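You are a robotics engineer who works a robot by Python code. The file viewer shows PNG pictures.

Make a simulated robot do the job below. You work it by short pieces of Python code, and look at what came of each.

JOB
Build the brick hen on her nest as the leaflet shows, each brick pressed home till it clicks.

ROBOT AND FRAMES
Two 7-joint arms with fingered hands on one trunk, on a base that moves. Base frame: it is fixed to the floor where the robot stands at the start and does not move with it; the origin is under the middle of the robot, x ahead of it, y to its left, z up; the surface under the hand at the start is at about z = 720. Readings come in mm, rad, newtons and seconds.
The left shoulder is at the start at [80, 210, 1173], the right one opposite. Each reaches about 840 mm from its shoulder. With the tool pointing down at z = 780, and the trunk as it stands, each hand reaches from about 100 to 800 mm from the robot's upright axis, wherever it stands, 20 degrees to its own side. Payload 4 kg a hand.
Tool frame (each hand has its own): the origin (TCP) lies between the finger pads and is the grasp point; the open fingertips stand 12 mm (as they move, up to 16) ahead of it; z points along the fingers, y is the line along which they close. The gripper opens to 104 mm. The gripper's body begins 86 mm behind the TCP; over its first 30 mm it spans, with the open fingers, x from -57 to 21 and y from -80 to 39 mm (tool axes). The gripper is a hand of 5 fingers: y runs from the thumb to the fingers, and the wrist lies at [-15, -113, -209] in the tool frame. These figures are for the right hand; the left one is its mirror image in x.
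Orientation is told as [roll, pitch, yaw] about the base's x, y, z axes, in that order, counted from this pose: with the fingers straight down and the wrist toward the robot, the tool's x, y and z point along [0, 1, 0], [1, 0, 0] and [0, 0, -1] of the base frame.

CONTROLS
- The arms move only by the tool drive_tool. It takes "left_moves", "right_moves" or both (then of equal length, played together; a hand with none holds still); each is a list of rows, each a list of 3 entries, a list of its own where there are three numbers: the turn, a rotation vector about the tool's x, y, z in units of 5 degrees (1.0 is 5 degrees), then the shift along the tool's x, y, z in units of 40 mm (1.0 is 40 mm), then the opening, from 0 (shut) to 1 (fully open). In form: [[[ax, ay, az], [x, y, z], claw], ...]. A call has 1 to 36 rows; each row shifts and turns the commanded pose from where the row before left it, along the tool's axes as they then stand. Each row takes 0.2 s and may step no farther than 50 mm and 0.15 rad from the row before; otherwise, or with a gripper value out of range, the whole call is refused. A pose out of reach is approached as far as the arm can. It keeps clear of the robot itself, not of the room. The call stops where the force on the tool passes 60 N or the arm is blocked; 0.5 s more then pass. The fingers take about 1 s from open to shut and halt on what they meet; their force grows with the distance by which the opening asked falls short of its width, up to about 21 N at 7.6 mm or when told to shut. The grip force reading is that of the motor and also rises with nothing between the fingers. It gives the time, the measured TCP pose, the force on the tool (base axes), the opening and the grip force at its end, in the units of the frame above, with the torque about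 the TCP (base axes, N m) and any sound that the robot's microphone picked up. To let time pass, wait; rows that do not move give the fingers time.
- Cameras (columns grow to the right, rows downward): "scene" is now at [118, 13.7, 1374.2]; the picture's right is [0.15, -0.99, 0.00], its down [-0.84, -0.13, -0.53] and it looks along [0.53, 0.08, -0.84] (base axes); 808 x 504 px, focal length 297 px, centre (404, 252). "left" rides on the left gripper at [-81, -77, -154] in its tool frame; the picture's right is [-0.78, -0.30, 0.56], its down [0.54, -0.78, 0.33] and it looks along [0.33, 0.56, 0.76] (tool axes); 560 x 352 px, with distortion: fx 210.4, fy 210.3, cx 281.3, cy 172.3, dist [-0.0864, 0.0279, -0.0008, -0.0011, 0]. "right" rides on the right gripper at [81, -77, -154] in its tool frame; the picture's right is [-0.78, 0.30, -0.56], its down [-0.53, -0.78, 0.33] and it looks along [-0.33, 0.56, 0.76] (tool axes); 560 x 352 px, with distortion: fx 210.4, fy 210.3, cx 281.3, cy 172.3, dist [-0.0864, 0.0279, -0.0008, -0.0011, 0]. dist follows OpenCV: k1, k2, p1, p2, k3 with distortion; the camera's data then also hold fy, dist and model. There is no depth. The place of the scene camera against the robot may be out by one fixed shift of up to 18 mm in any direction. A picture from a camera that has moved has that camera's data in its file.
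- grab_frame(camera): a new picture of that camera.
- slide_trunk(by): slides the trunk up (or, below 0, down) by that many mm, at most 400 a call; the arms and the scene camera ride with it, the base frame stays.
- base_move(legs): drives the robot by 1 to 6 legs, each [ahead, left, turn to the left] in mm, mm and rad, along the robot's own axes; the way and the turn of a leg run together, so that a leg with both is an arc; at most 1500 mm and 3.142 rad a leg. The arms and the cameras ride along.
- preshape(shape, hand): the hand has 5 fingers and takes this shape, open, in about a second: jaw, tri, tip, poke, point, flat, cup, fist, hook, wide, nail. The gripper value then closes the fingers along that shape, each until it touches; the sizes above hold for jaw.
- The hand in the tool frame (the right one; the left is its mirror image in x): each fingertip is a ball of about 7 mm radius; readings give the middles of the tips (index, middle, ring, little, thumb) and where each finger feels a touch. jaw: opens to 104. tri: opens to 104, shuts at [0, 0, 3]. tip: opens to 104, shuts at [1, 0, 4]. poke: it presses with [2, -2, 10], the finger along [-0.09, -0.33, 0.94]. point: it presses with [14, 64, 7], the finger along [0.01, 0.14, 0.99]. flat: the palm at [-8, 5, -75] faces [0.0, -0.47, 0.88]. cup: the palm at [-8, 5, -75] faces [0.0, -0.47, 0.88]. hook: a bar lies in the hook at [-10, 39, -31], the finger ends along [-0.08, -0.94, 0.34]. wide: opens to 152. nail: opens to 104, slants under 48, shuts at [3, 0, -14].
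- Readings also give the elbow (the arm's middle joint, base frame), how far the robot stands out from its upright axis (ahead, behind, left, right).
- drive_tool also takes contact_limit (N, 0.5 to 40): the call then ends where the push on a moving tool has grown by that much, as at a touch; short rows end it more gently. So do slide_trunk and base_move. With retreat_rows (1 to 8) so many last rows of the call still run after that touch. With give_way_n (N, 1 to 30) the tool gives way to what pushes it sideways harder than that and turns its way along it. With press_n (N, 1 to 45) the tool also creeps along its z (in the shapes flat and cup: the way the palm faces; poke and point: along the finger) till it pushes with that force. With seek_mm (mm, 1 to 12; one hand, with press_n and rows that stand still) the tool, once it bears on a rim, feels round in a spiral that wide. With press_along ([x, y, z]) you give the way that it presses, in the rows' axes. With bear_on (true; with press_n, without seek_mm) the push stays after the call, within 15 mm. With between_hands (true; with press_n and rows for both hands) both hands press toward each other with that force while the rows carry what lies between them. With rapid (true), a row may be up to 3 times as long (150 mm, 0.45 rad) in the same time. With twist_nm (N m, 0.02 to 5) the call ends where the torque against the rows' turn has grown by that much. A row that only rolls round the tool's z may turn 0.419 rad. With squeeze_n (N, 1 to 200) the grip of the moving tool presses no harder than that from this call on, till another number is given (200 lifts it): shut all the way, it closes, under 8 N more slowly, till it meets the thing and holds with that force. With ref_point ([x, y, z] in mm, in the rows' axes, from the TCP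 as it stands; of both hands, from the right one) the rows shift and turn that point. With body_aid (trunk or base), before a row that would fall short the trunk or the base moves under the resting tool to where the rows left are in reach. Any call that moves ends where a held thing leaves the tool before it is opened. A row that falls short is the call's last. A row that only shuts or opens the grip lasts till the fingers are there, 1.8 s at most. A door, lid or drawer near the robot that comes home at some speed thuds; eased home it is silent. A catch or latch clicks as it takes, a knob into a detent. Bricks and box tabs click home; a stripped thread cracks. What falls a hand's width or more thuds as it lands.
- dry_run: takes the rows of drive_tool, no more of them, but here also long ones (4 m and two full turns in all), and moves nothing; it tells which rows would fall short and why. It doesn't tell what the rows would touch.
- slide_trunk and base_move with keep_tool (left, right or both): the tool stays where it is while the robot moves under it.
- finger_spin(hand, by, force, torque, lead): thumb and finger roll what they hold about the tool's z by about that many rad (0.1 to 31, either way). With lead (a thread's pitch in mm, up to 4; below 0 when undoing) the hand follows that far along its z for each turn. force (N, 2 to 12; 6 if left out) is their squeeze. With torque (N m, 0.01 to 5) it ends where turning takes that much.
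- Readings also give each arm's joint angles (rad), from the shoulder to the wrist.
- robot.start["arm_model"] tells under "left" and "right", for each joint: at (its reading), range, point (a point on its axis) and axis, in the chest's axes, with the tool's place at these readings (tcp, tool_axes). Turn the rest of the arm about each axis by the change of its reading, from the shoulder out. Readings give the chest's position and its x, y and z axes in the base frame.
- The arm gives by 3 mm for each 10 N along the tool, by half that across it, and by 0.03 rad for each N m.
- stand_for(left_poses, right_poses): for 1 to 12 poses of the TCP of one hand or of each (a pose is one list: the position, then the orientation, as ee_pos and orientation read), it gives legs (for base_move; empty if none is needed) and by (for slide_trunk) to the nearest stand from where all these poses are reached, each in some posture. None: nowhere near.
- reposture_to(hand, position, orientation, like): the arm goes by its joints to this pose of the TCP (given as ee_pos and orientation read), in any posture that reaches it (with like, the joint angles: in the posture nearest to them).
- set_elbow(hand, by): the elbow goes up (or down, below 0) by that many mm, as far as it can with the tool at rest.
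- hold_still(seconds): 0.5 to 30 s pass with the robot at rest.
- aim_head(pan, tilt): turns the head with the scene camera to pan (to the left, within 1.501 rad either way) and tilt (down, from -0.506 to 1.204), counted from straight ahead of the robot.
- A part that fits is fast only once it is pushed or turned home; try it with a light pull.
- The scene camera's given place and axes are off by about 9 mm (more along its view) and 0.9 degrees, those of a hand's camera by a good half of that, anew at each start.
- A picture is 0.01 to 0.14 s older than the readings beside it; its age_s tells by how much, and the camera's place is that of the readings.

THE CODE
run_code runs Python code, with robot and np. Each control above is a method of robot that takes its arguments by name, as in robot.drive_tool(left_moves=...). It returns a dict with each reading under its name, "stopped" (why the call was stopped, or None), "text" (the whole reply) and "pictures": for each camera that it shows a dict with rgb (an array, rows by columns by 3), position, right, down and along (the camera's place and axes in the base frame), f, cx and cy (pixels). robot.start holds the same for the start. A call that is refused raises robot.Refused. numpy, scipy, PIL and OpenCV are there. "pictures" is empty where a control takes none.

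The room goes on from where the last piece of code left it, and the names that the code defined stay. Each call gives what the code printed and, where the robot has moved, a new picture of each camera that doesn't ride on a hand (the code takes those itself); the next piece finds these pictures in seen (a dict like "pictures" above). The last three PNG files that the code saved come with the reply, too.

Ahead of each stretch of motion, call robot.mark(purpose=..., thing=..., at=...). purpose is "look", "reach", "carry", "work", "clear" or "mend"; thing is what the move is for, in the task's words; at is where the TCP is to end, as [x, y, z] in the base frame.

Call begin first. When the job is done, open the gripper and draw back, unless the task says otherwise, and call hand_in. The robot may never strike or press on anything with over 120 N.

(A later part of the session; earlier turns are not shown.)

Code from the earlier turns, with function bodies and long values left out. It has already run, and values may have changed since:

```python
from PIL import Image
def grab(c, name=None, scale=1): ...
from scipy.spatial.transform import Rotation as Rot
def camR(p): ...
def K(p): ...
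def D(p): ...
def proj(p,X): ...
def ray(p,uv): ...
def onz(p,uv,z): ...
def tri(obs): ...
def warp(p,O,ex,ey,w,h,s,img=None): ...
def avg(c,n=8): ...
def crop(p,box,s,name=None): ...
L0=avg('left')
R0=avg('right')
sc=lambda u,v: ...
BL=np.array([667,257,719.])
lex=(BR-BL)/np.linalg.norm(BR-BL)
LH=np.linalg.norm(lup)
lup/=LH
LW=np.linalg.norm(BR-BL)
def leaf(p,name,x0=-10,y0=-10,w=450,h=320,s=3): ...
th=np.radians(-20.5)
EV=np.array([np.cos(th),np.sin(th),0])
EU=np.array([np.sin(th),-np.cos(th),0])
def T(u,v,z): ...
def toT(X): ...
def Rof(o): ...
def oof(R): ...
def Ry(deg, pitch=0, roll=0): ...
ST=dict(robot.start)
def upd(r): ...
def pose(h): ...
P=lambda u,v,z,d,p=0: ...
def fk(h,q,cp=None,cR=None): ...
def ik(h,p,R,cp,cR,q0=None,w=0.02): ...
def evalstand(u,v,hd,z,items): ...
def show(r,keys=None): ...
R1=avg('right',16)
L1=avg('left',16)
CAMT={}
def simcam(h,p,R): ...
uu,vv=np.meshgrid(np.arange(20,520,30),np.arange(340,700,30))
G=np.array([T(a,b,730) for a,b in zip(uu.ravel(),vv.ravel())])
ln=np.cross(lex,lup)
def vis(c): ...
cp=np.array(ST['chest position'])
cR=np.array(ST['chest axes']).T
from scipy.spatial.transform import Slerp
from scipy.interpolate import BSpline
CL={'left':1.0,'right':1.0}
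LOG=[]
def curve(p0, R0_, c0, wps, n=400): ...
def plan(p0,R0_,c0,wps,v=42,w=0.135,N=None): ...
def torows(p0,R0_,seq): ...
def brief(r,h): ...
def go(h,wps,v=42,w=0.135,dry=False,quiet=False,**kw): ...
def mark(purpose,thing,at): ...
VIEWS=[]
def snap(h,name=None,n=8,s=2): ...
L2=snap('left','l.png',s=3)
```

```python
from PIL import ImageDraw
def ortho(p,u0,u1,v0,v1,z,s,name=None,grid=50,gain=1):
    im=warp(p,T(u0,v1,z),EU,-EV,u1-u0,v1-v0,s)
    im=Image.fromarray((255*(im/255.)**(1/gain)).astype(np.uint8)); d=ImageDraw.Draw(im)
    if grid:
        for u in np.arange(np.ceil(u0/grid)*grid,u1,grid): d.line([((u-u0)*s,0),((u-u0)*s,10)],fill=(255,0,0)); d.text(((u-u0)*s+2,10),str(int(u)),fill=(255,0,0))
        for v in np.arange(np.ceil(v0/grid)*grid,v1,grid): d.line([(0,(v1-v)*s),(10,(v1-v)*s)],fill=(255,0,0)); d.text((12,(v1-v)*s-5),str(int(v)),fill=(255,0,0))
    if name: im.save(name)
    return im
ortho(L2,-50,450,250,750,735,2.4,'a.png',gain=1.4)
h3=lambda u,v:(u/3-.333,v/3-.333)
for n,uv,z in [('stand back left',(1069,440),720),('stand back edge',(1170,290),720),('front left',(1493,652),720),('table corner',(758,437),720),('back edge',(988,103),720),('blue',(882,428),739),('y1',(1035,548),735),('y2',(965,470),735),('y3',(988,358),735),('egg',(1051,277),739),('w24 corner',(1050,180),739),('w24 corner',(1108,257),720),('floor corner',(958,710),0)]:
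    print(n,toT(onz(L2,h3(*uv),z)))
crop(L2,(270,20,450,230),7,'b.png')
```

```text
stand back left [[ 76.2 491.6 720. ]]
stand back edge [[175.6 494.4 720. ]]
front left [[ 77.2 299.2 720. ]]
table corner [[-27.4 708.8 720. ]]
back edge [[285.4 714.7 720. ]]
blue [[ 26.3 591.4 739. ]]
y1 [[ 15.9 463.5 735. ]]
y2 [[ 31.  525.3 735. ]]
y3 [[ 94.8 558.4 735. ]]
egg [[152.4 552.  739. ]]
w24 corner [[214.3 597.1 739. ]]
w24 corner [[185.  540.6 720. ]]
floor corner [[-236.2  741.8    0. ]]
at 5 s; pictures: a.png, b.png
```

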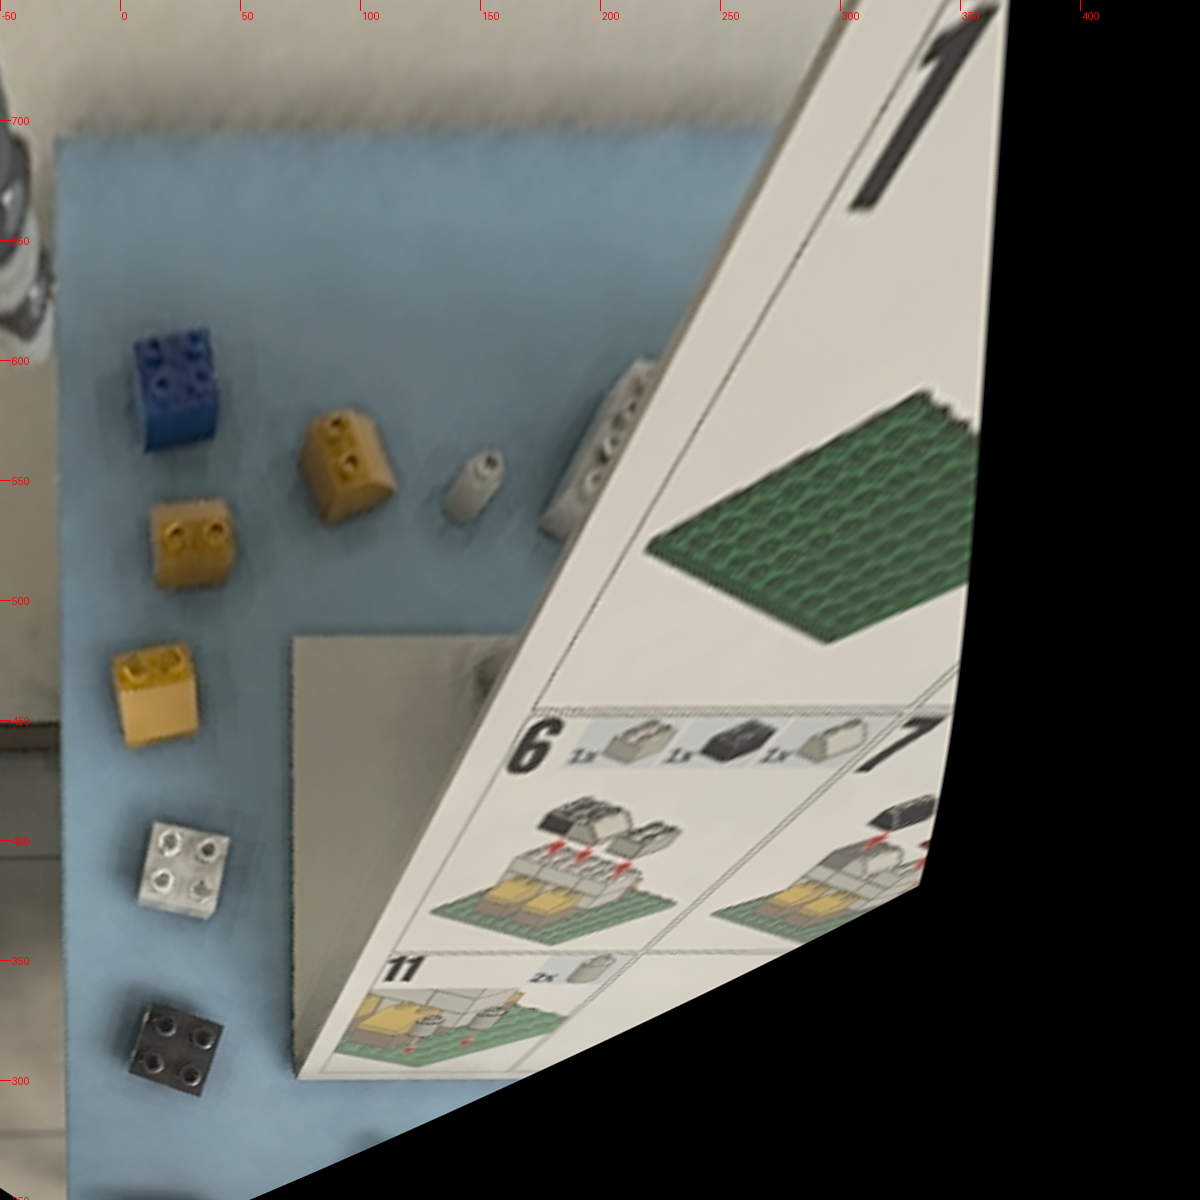

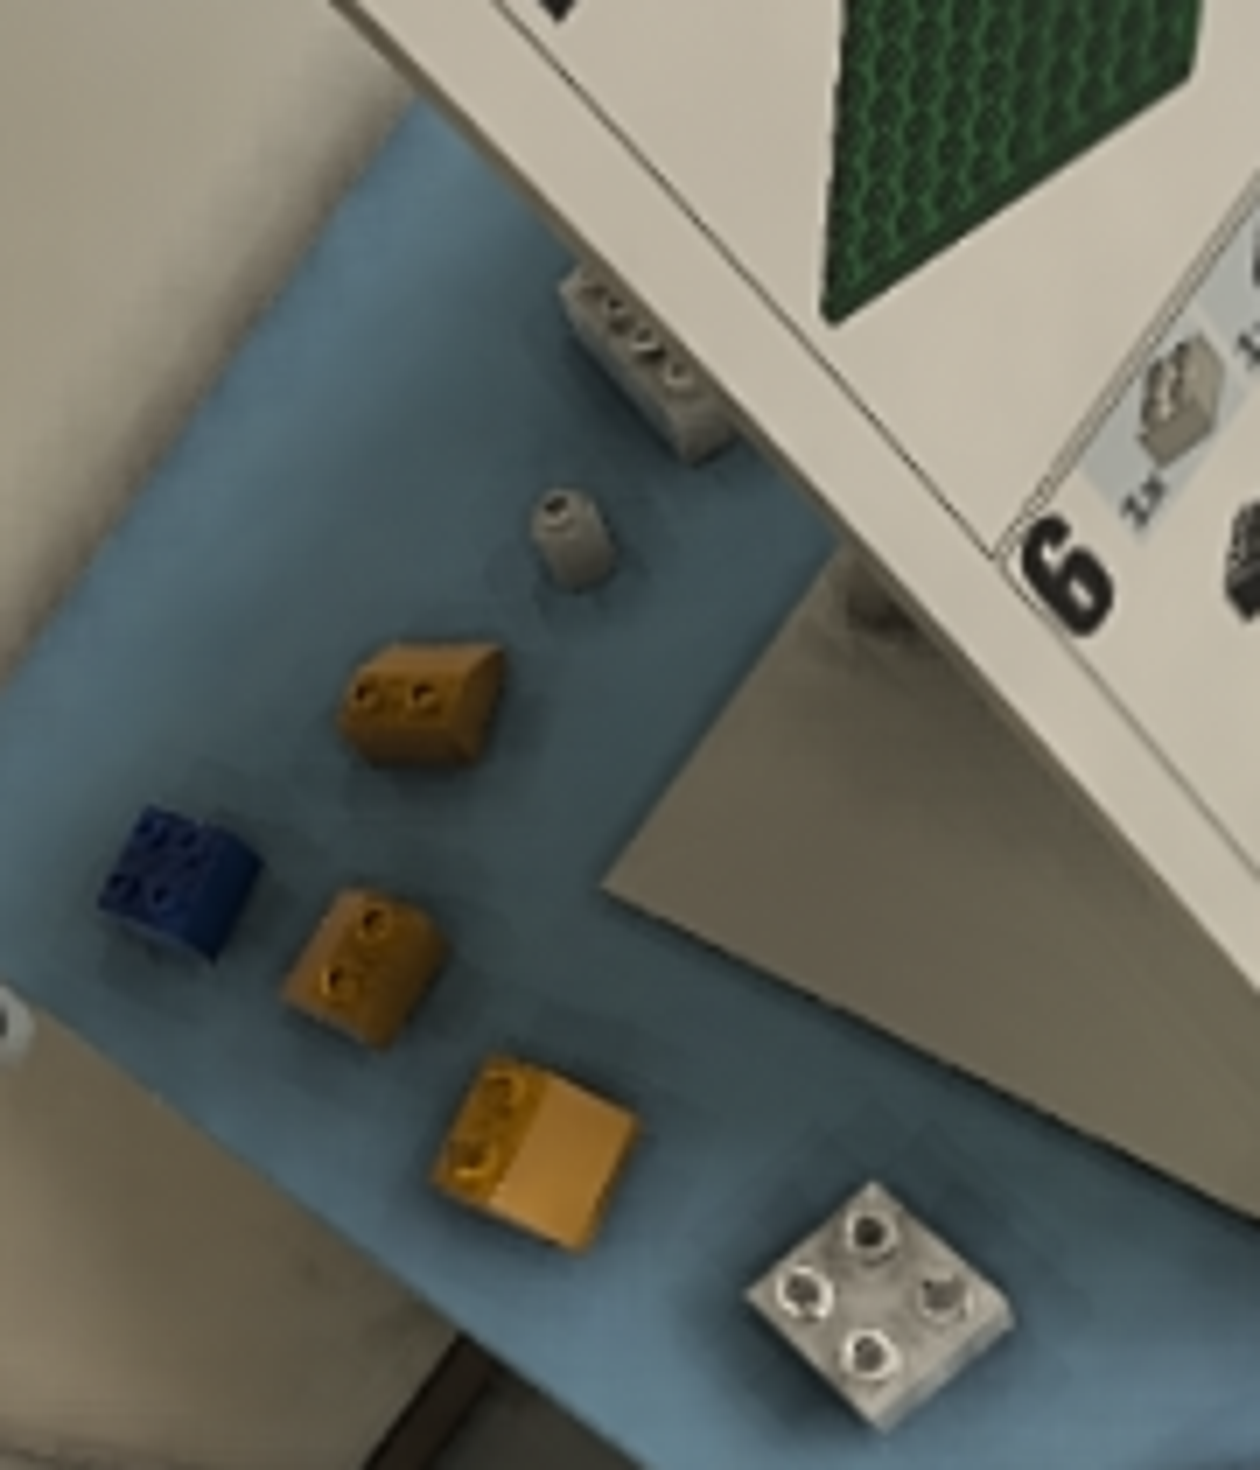

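```python
from scipy.ndimage import map_coordinates, gaussian_filter
PITCH=16.; BH=19.2; SH=3.6; SR=4.8
def mk(kind,nx,ny,H):
    a=nx*PITCH/2-.1; b=ny*PITCH/2-.1
    if kind=='slope':   # studs on the -x half, falls toward +x
        prof=[(-a,0),(a,0),(a,LIP),(0,H),(-a,H)]
    else: prof=[(-a,0),(a,0),(a,H),(-a,H)]
    n=len(prof)
    V=np.array([(x,-b,z) for x,z in prof]+[(x,b,z) for x,z in prof],float)
    F=[list(range(n)),list(range(n,2*n))]+[[i,(i+1)%n,(i+1)%n+n,i+n] for i in range(n)]
    if kind=='round':
        n=16; an=np.arange(n)*2*np.pi/n
        V=np.array([(a*np.cos(t),a*np.sin(t),z) for z in (0,H) for t in an]); F=[list(range(n)),list(range(n,2*n))]+[[i,(i+1)%n,(i+1)%n+n,i+n] for i in range(n)]
    c=V.mean(0); Ns=[]
    for f in F:
        nn=np.cross(V[f[1]]-V[f[0]],V[f[2]]-V[f[0]]); nn/=np.linalg.norm(nn)
        Ns.append(nn*np.sign(nn@(V[f[0]]-c)))
    E={}
    for k,f in enumerate(F):
        for i in range(len(f)): E.setdefault(tuple(sorted((f[i],f[(i+1)%len(f)]))),[]).append(k)
    st=[((i+.5-nx/2)*PITCH,(j+.5-ny/2)*PITCH,H) for i in range(nx) for j in range(ny) if not(kind=='slope' and i>0)]
    return dict(V=V,F=F,N=np.array(Ns),E=E,studs=np.array(st),H=H,kind=kind,nx=nx,ny=ny)
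LIP=3.4
def inside_hit(m,o,X,eps=0.3):
    # does the segment o->X (model frame) pass through the convex body?
    d=X-o; t0=np.zeros(len(X)); t1=np.ones(len(X))
    for f,n in zip(m['F'],m['N']):
        num=(m['V'][f[0]]-o)@n-eps; den=d@n
        with np.errstate(divide='ignore',invalid='ignore'): t=num/den
        t0=np.where(den<0,np.maximum(t0,t),t0); t1=np.where(den>0,np.minimum(t1,t),t1)
    return t0<t1
def samples(m,o,step=2.,studs=True,stud_hide=True):
    P=[];Tn=[];Kd=[]
    fr=[(o-m['V'][f[0]])@n>0 for f,n in zip(m['F'],m['N'])]
    for (i,j),fs in m['E'].items():
        k=fr[fs[0]]+fr[fs[1]].astype(int)
        if k==0: continue
        if k==2 and m['N'][fs[0]]@m['N'][fs[1]]>0.9: continue
        a,b=m['V'][i],m['V'][j]; L=np.linalg.norm(b-a); n=max(1,int(L/step))
        for t in (np.arange(n)+.5)/n:
            if L>8 and (t*L<1.5 or (1-t)*L<1.5): continue
            P.append(a+(b-a)*t); Tn.append((b-a)/L); Kd.append(0 if k==1 else 1)
    P=np.array(P);Tn=np.array(Tn);Kd=np.array(Kd)
    if stud_hide and len(P):
        ok=np.ones(len(P),bool)
        for zz in (m['H']+.5,m['H']+SH/2,m['H']+SH):
            t=(zz-P[:,2])/(o[2]-P[:,2]); Q=P+(o-P)*t[:,None]
            ok&=~((np.linalg.norm(Q[:,None,:2]-m['studs'][None,:,:2],axis=2).min(1)<SR+1)&(t>0))
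        P,Tn,Kd=P[ok],Tn[ok],Kd[ok]
    if studs:
        an=np.arange(12)*np.pi/6; C=np.c_[np.cos(an),np.sin(an),0*an]; Cn=np.c_[-np.sin(an),np.cos(an),0*an]
        for s in m['studs']:
            P=np.r_[P,s+[0,0,SH]+C*SR]; Tn=np.r_[Tn,Cn]; Kd=np.r_[Kd,[2]*12]
    return P,Tn,Kd
AX=np.array([EU,EV,[0,0,1.]]).T
def objpose(u,v,z,deg): return T(u,v,z),AX@Rot.from_euler('z',np.radians(deg)).as_matrix()
HE={h:np.zeros(6) for h in ('left','right')}
NOM={'left':(np.array([-81,-77,-154.]),CAMT['left'][1]),'right':(np.array([81,-77,-154.]),CAMT['right'][1])}
Rn=np.array([[-0.777,-0.2965,0.555],[0.534,-0.7775,0.333],[0.333,0.555,0.7625]]); U_,_,V_=np.linalg.svd(Rn); Rn=U_@V_
NOM['left']=(NOM['left'][0],Rn.T); NOM['right']=(NOM['right'][0],(np.diag([-1,1,1])@Rn@np.diag([-1,1,1])).T)
for p in VIEWS:
    print(p['h'],(p['tR'].T@(p['position']-p['tp'])).round(1),np.degrees(Rot.from_matrix(NOM[p['h']][1].T@p['tR'].T@camR(p).T).as_rotvec()).round(2))
def camof(p,he=None,dv=None,tool=False):
    h=p['h']; he=HE[h] if he is None else he; dv=p.get('dv',np.zeros(6)) if dv is None else dv
    cp_=NOM[h][0]+he[:3]; cR_=NOM[h][1]@Rot.from_rotvec(he[3:]).as_matrix()
    if not tool:
        tR=Rot.from_rotvec(dv[3:]).as_matrix()@p['tR']; cp_=p['tp']+dv[:3]+tR@cp_; cR_=tR@cR_
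    c={k:p[k] for k in ('f','fy','cx','cy','dist','rgb')}; c['position']=cp_; c['right'],c['down'],c['along']=cR_.T
    return c
def overlay(c,objs,name=None,s=5,box=None,gain=1.3,pad=14,pts=None):
    L=[]
    for m,(t,R) in objs:
        P,_,Kd=samples(m,R.T@(c['position']-t),1.0); L.append(proj(c,P@R.T+t))
    A=np.concatenate(L)
    if box is None:
        box=(int(max(0,A[:,0].min()-pad)),int(max(0,A[:,1].min()-pad)),int(min(c['rgb'].shape[1],A[:,0].max()+pad)),int(min(c['rgb'].shape[0],A[:,1].max()+pad)))
    if s is None: s=max(2,min(12,int(700/max(box[2]-box[0],box[3]-box[1]))))
    im=crop(c,box,s); im=Image.fromarray((255*(np.array(im)/255.)**(1/gain)).astype(np.uint8)); d=ImageDraw.Draw(im)
    for x,y in A:
        x=(x-box[0]+.5)*s; y=(y-box[1]+.5)*s; d.ellipse([x-1.6,y-1.6,x+.6,y+.6],fill=(255,0,255))
    if pts is not None:
        for x,y in pts:
            x=(x-box[0]+.5)*s; y=(y-box[1]+.5)*s; d.ellipse([x-3,y-3,x+2,y+2],fill=(255,255,0))
    if name: im.save(name)
    return im
ortho(camof(L1),60,290,20,200,725,6,'a.png',grid=20,gain=1.6)
ortho(camof(R1),200,560,30,300,739,4,'b.png',grid=20,gain=1.4)
crop(R1,(0,140,190,352),7,'c.png')
```

```text
left [ -80.5  -76.6 -154.5] [ 0.04 -0.03 -0.03]
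right [  80.   -77.  -154.1] [-0.06 -0.03 -0.03]
left [ -79.1  -75.4 -155.4] [-0.   -0.13 -0.2 ]
right [  82.5  -77.8 -154.3] [-0.03  0.23 -0.05]
left [ -80.4  -79.  -154.6] [ 0.19 -0.06  0.08]
at 5 s; pictures: a.png, b.png, c.png
```

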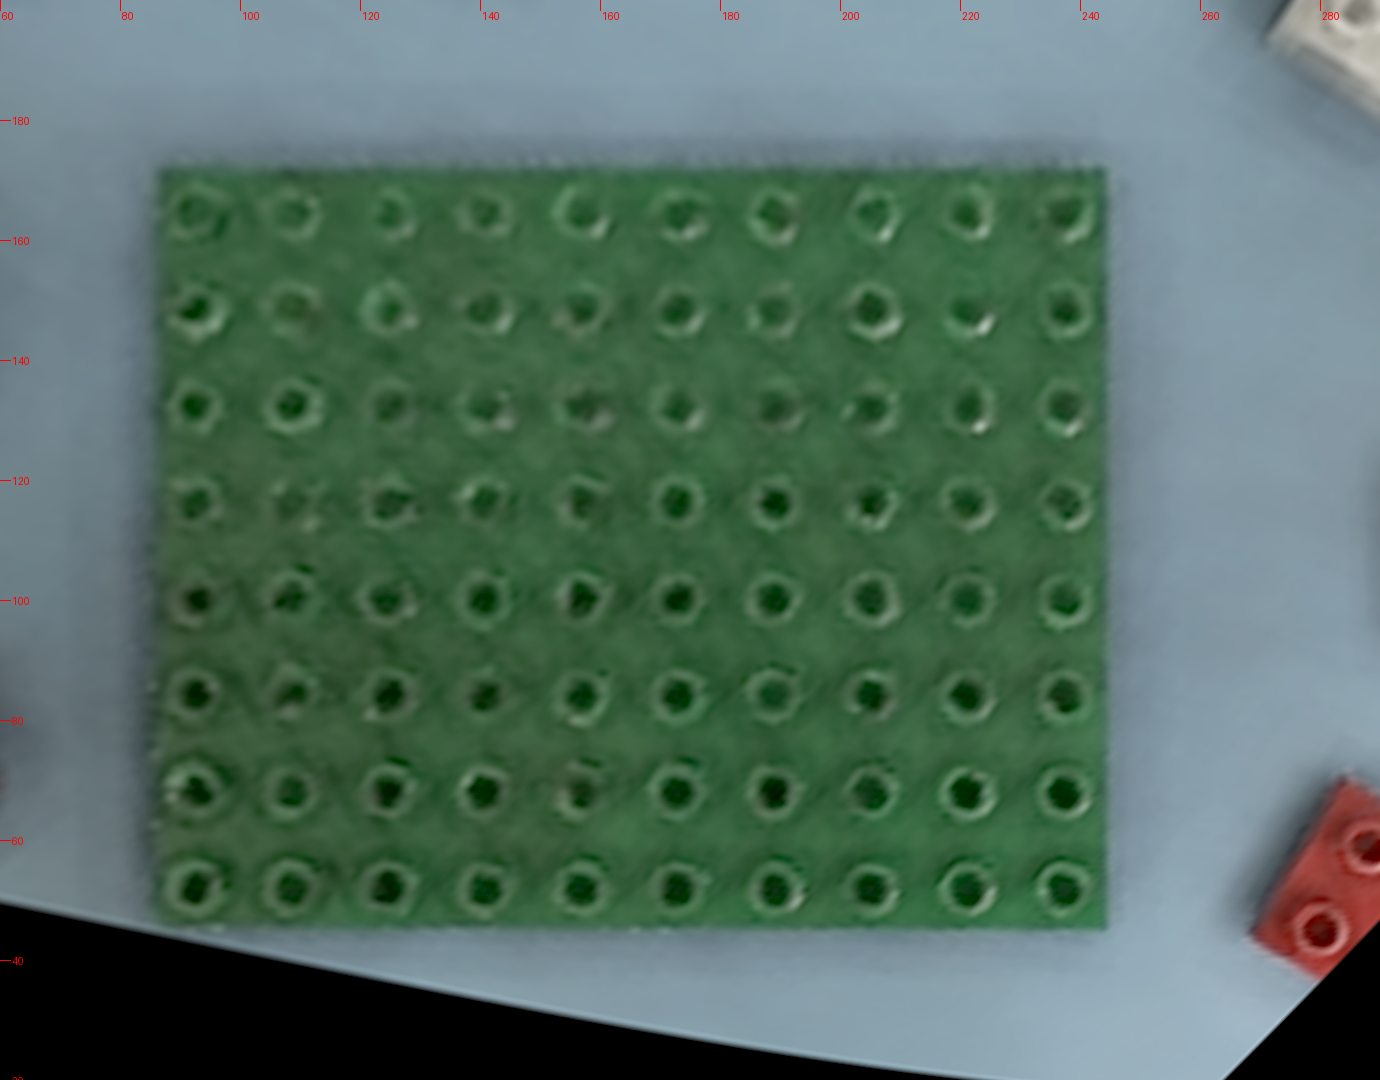

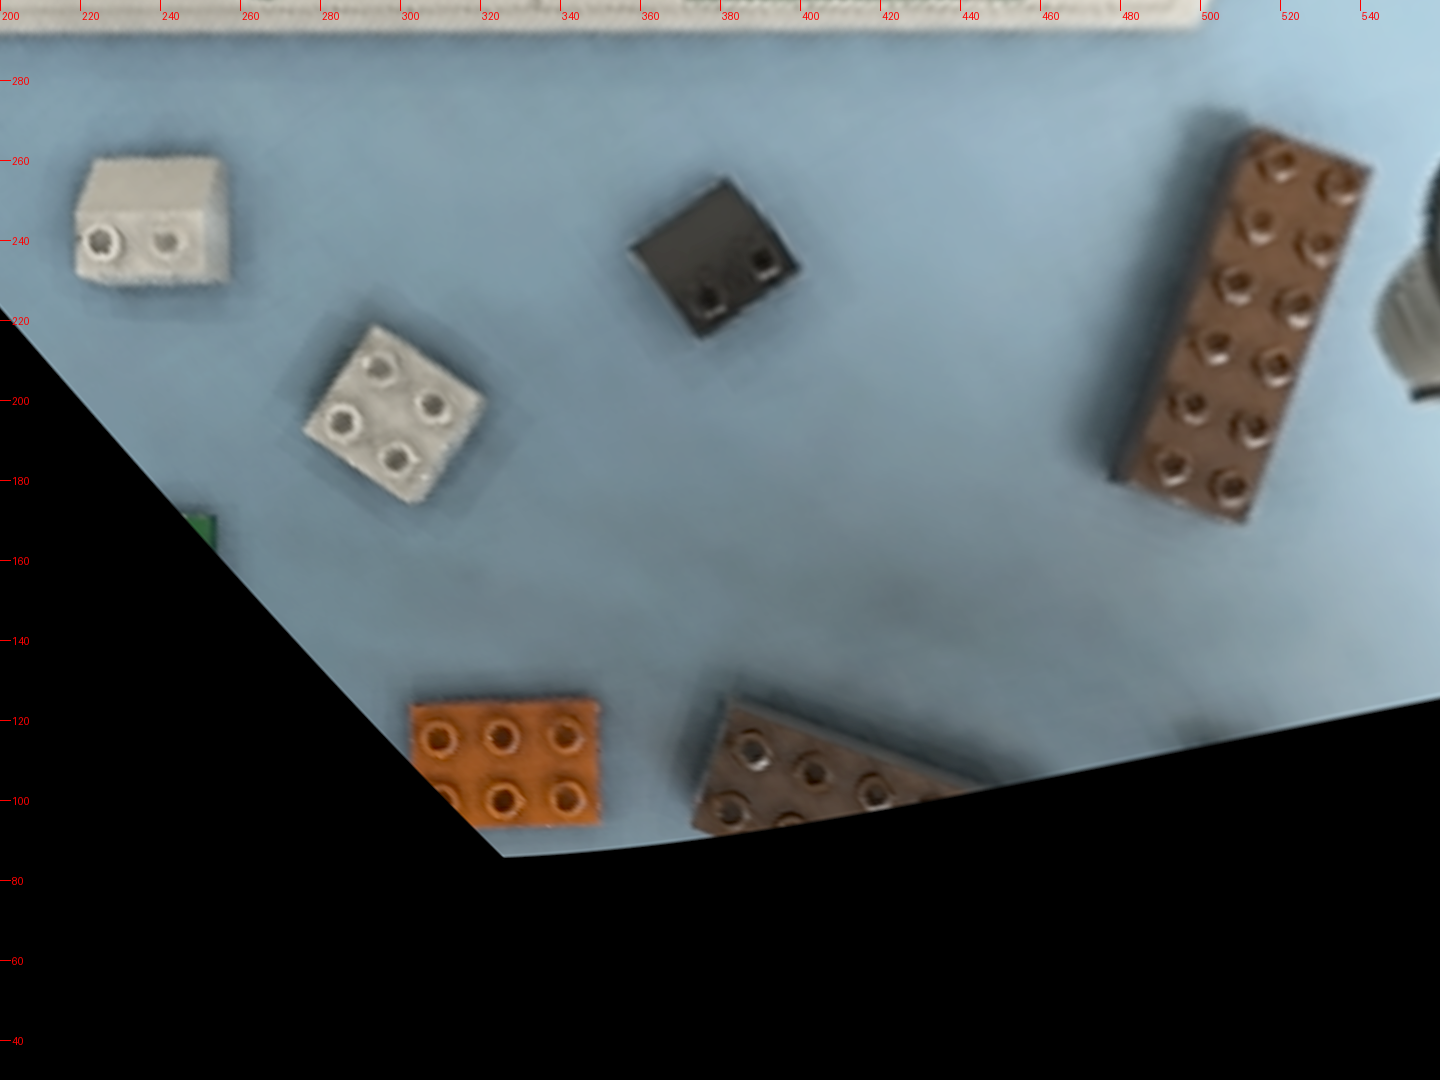

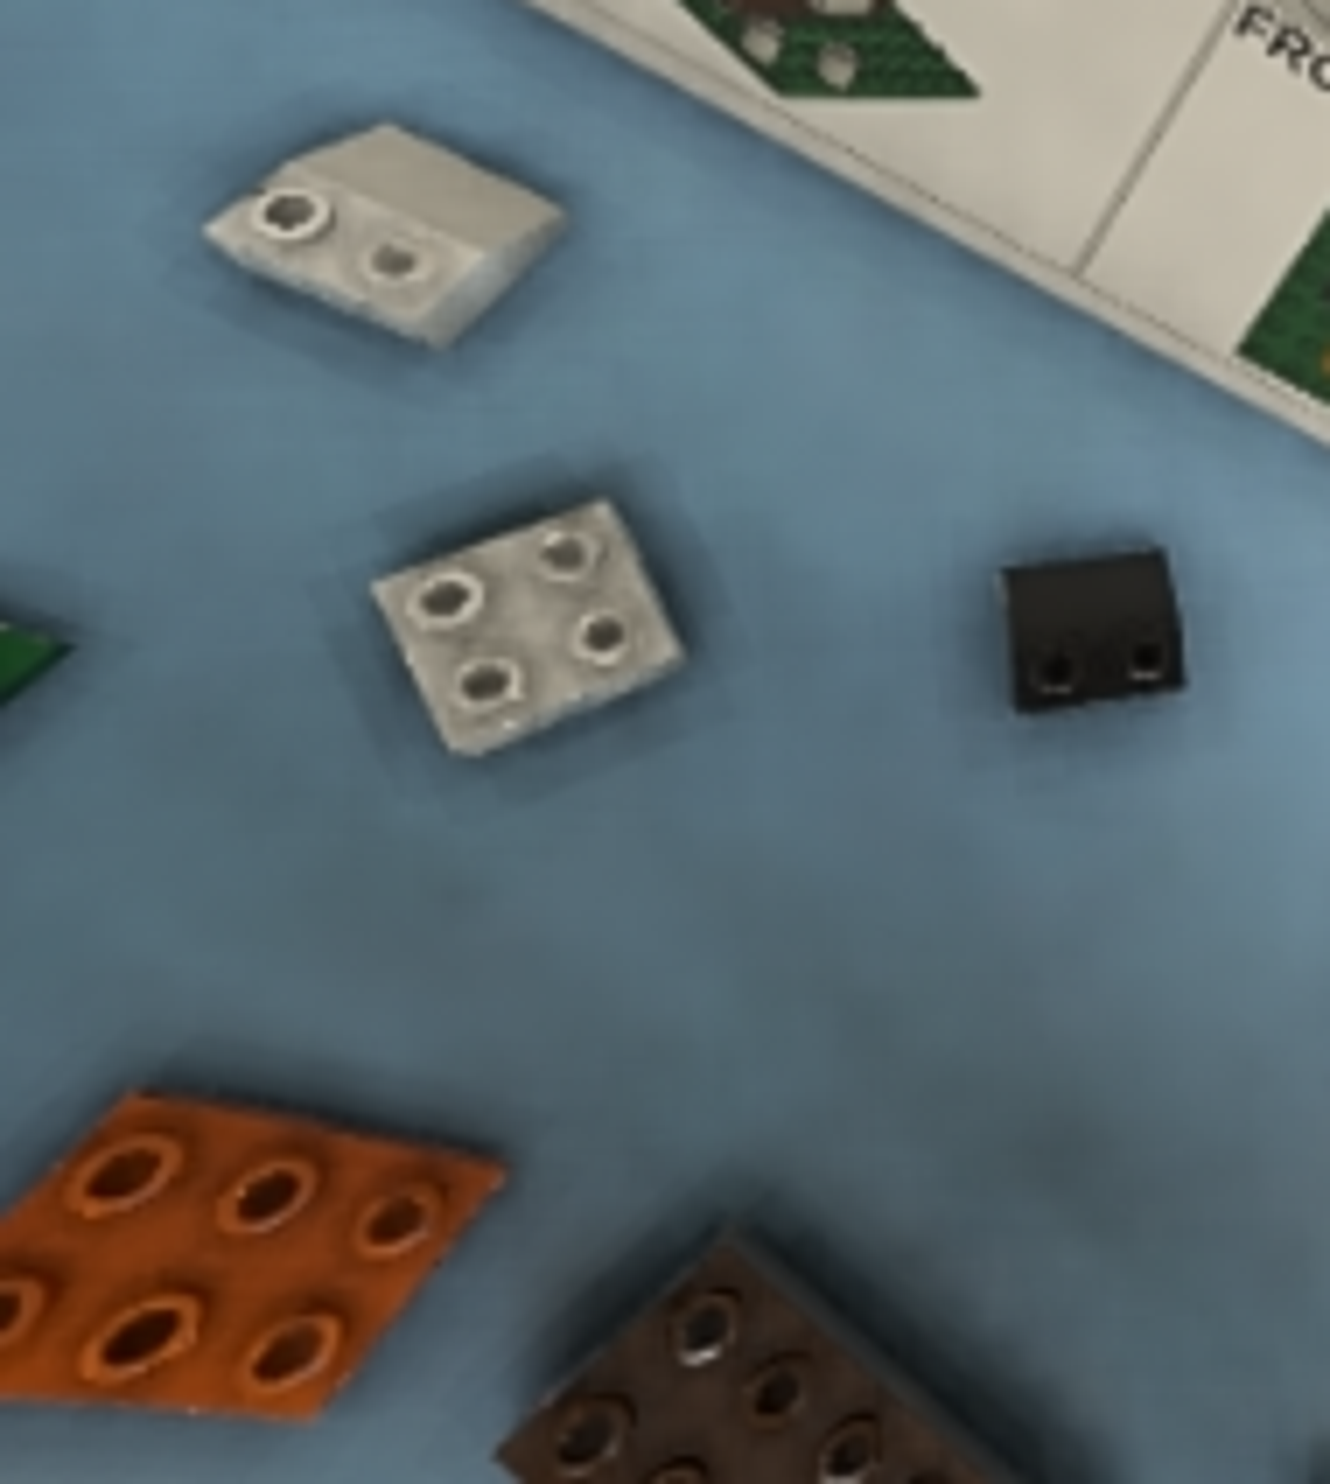

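```python
ortho(camof(R0),270,560,10,180,739,4,'b.png',grid=20,gain=1.4)
mark('reach','brown 2x6 brick (step 2)',T(420,88,733))
r=upd(robot.preshape(shape='tri',hand='right')); print(r['right_fingertips'],r['right_width'])
go('right',[(T(430,130,900),Ry(-12),0.75),(T(420,88,790),Ry(-21),0.56)])
print(ST['right_fingertips'])
R2=snap('right','r.png',s=3)
```

```text
[[9.0, 58.0, 2.7], [-9.1, 58.7, 4.5], [-25.2, -7.4, -53.9], [-36.1, -8.7, -57.4], [-0.1, -59.3, 2.0]] 102.0
t 8.5 stopped None right T [421.   87.6 791.3] ori [  0.17   0.11 -21.04] F [-0.7, 0.3, -0.4] M [0.02, 0.01, -0.01] w 56.8 gf 0.1 elbow [ 636. -158.  878.] q [-0.42 -0.06 -0.67  1.98 -0.7  -1.79  1.25]
   > right joints allow a turn about the tool's z of: [0.175, -2.443]
   err [ 1.  -0.4  1.3] [0.11 0.17 0.04]
[[8.4, 36.0, 3.5], [-8.9, 36.0, 3.8], [-25.8, -7.0, -55.8], [-35.6, -8.1, -62.3], [-0.5, -37.4, 2.9]]
at 9 s; pictures: scene, b.png, r.png
```

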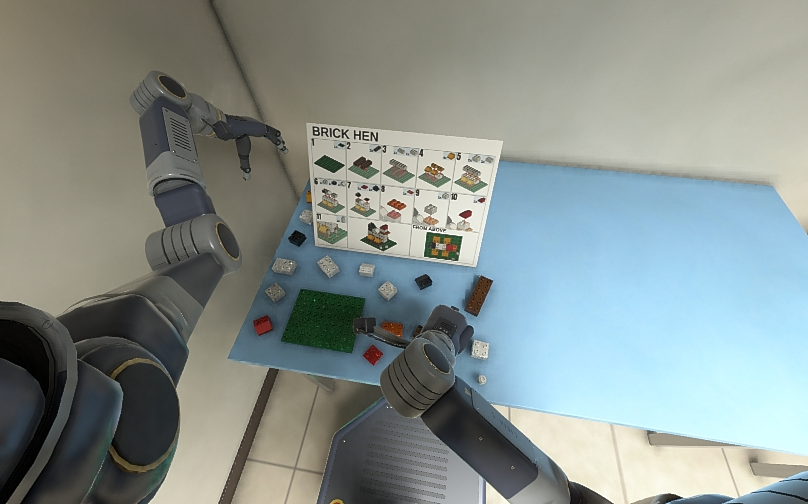

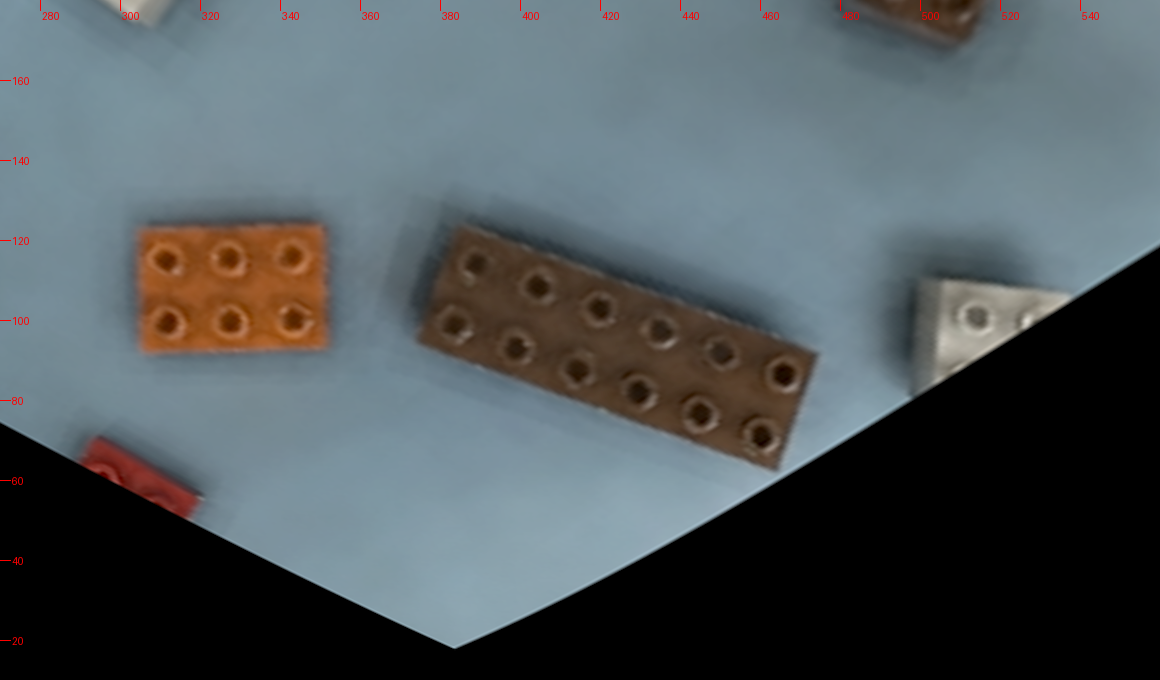

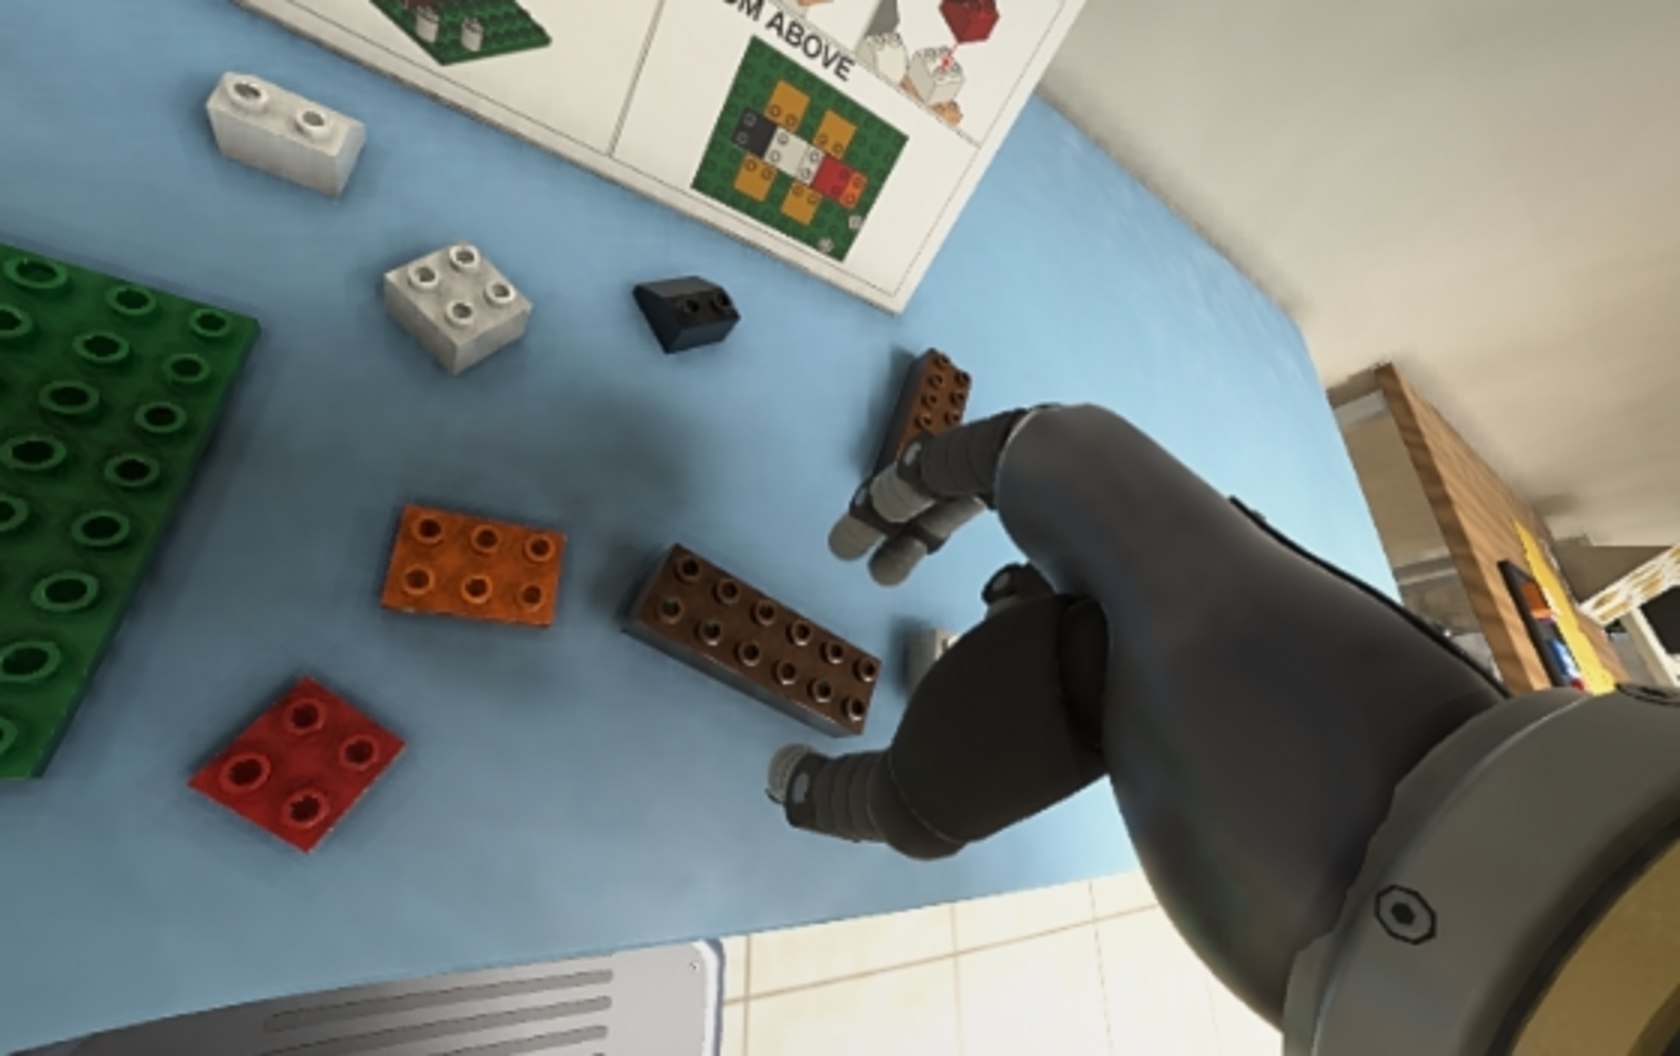

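```python
ortho(camof(L1),-30,330,20,430,740,3,'a.png',grid=20,gain=1.5)
ortho(camof(R2),200,560,20,300,740,4,'b.png',grid=20,gain=1.4)
crop(R2,(50,10,270,140),7,'c.png')
```

```text
at 9 s; pictures: a.png, b.png, c.png
```

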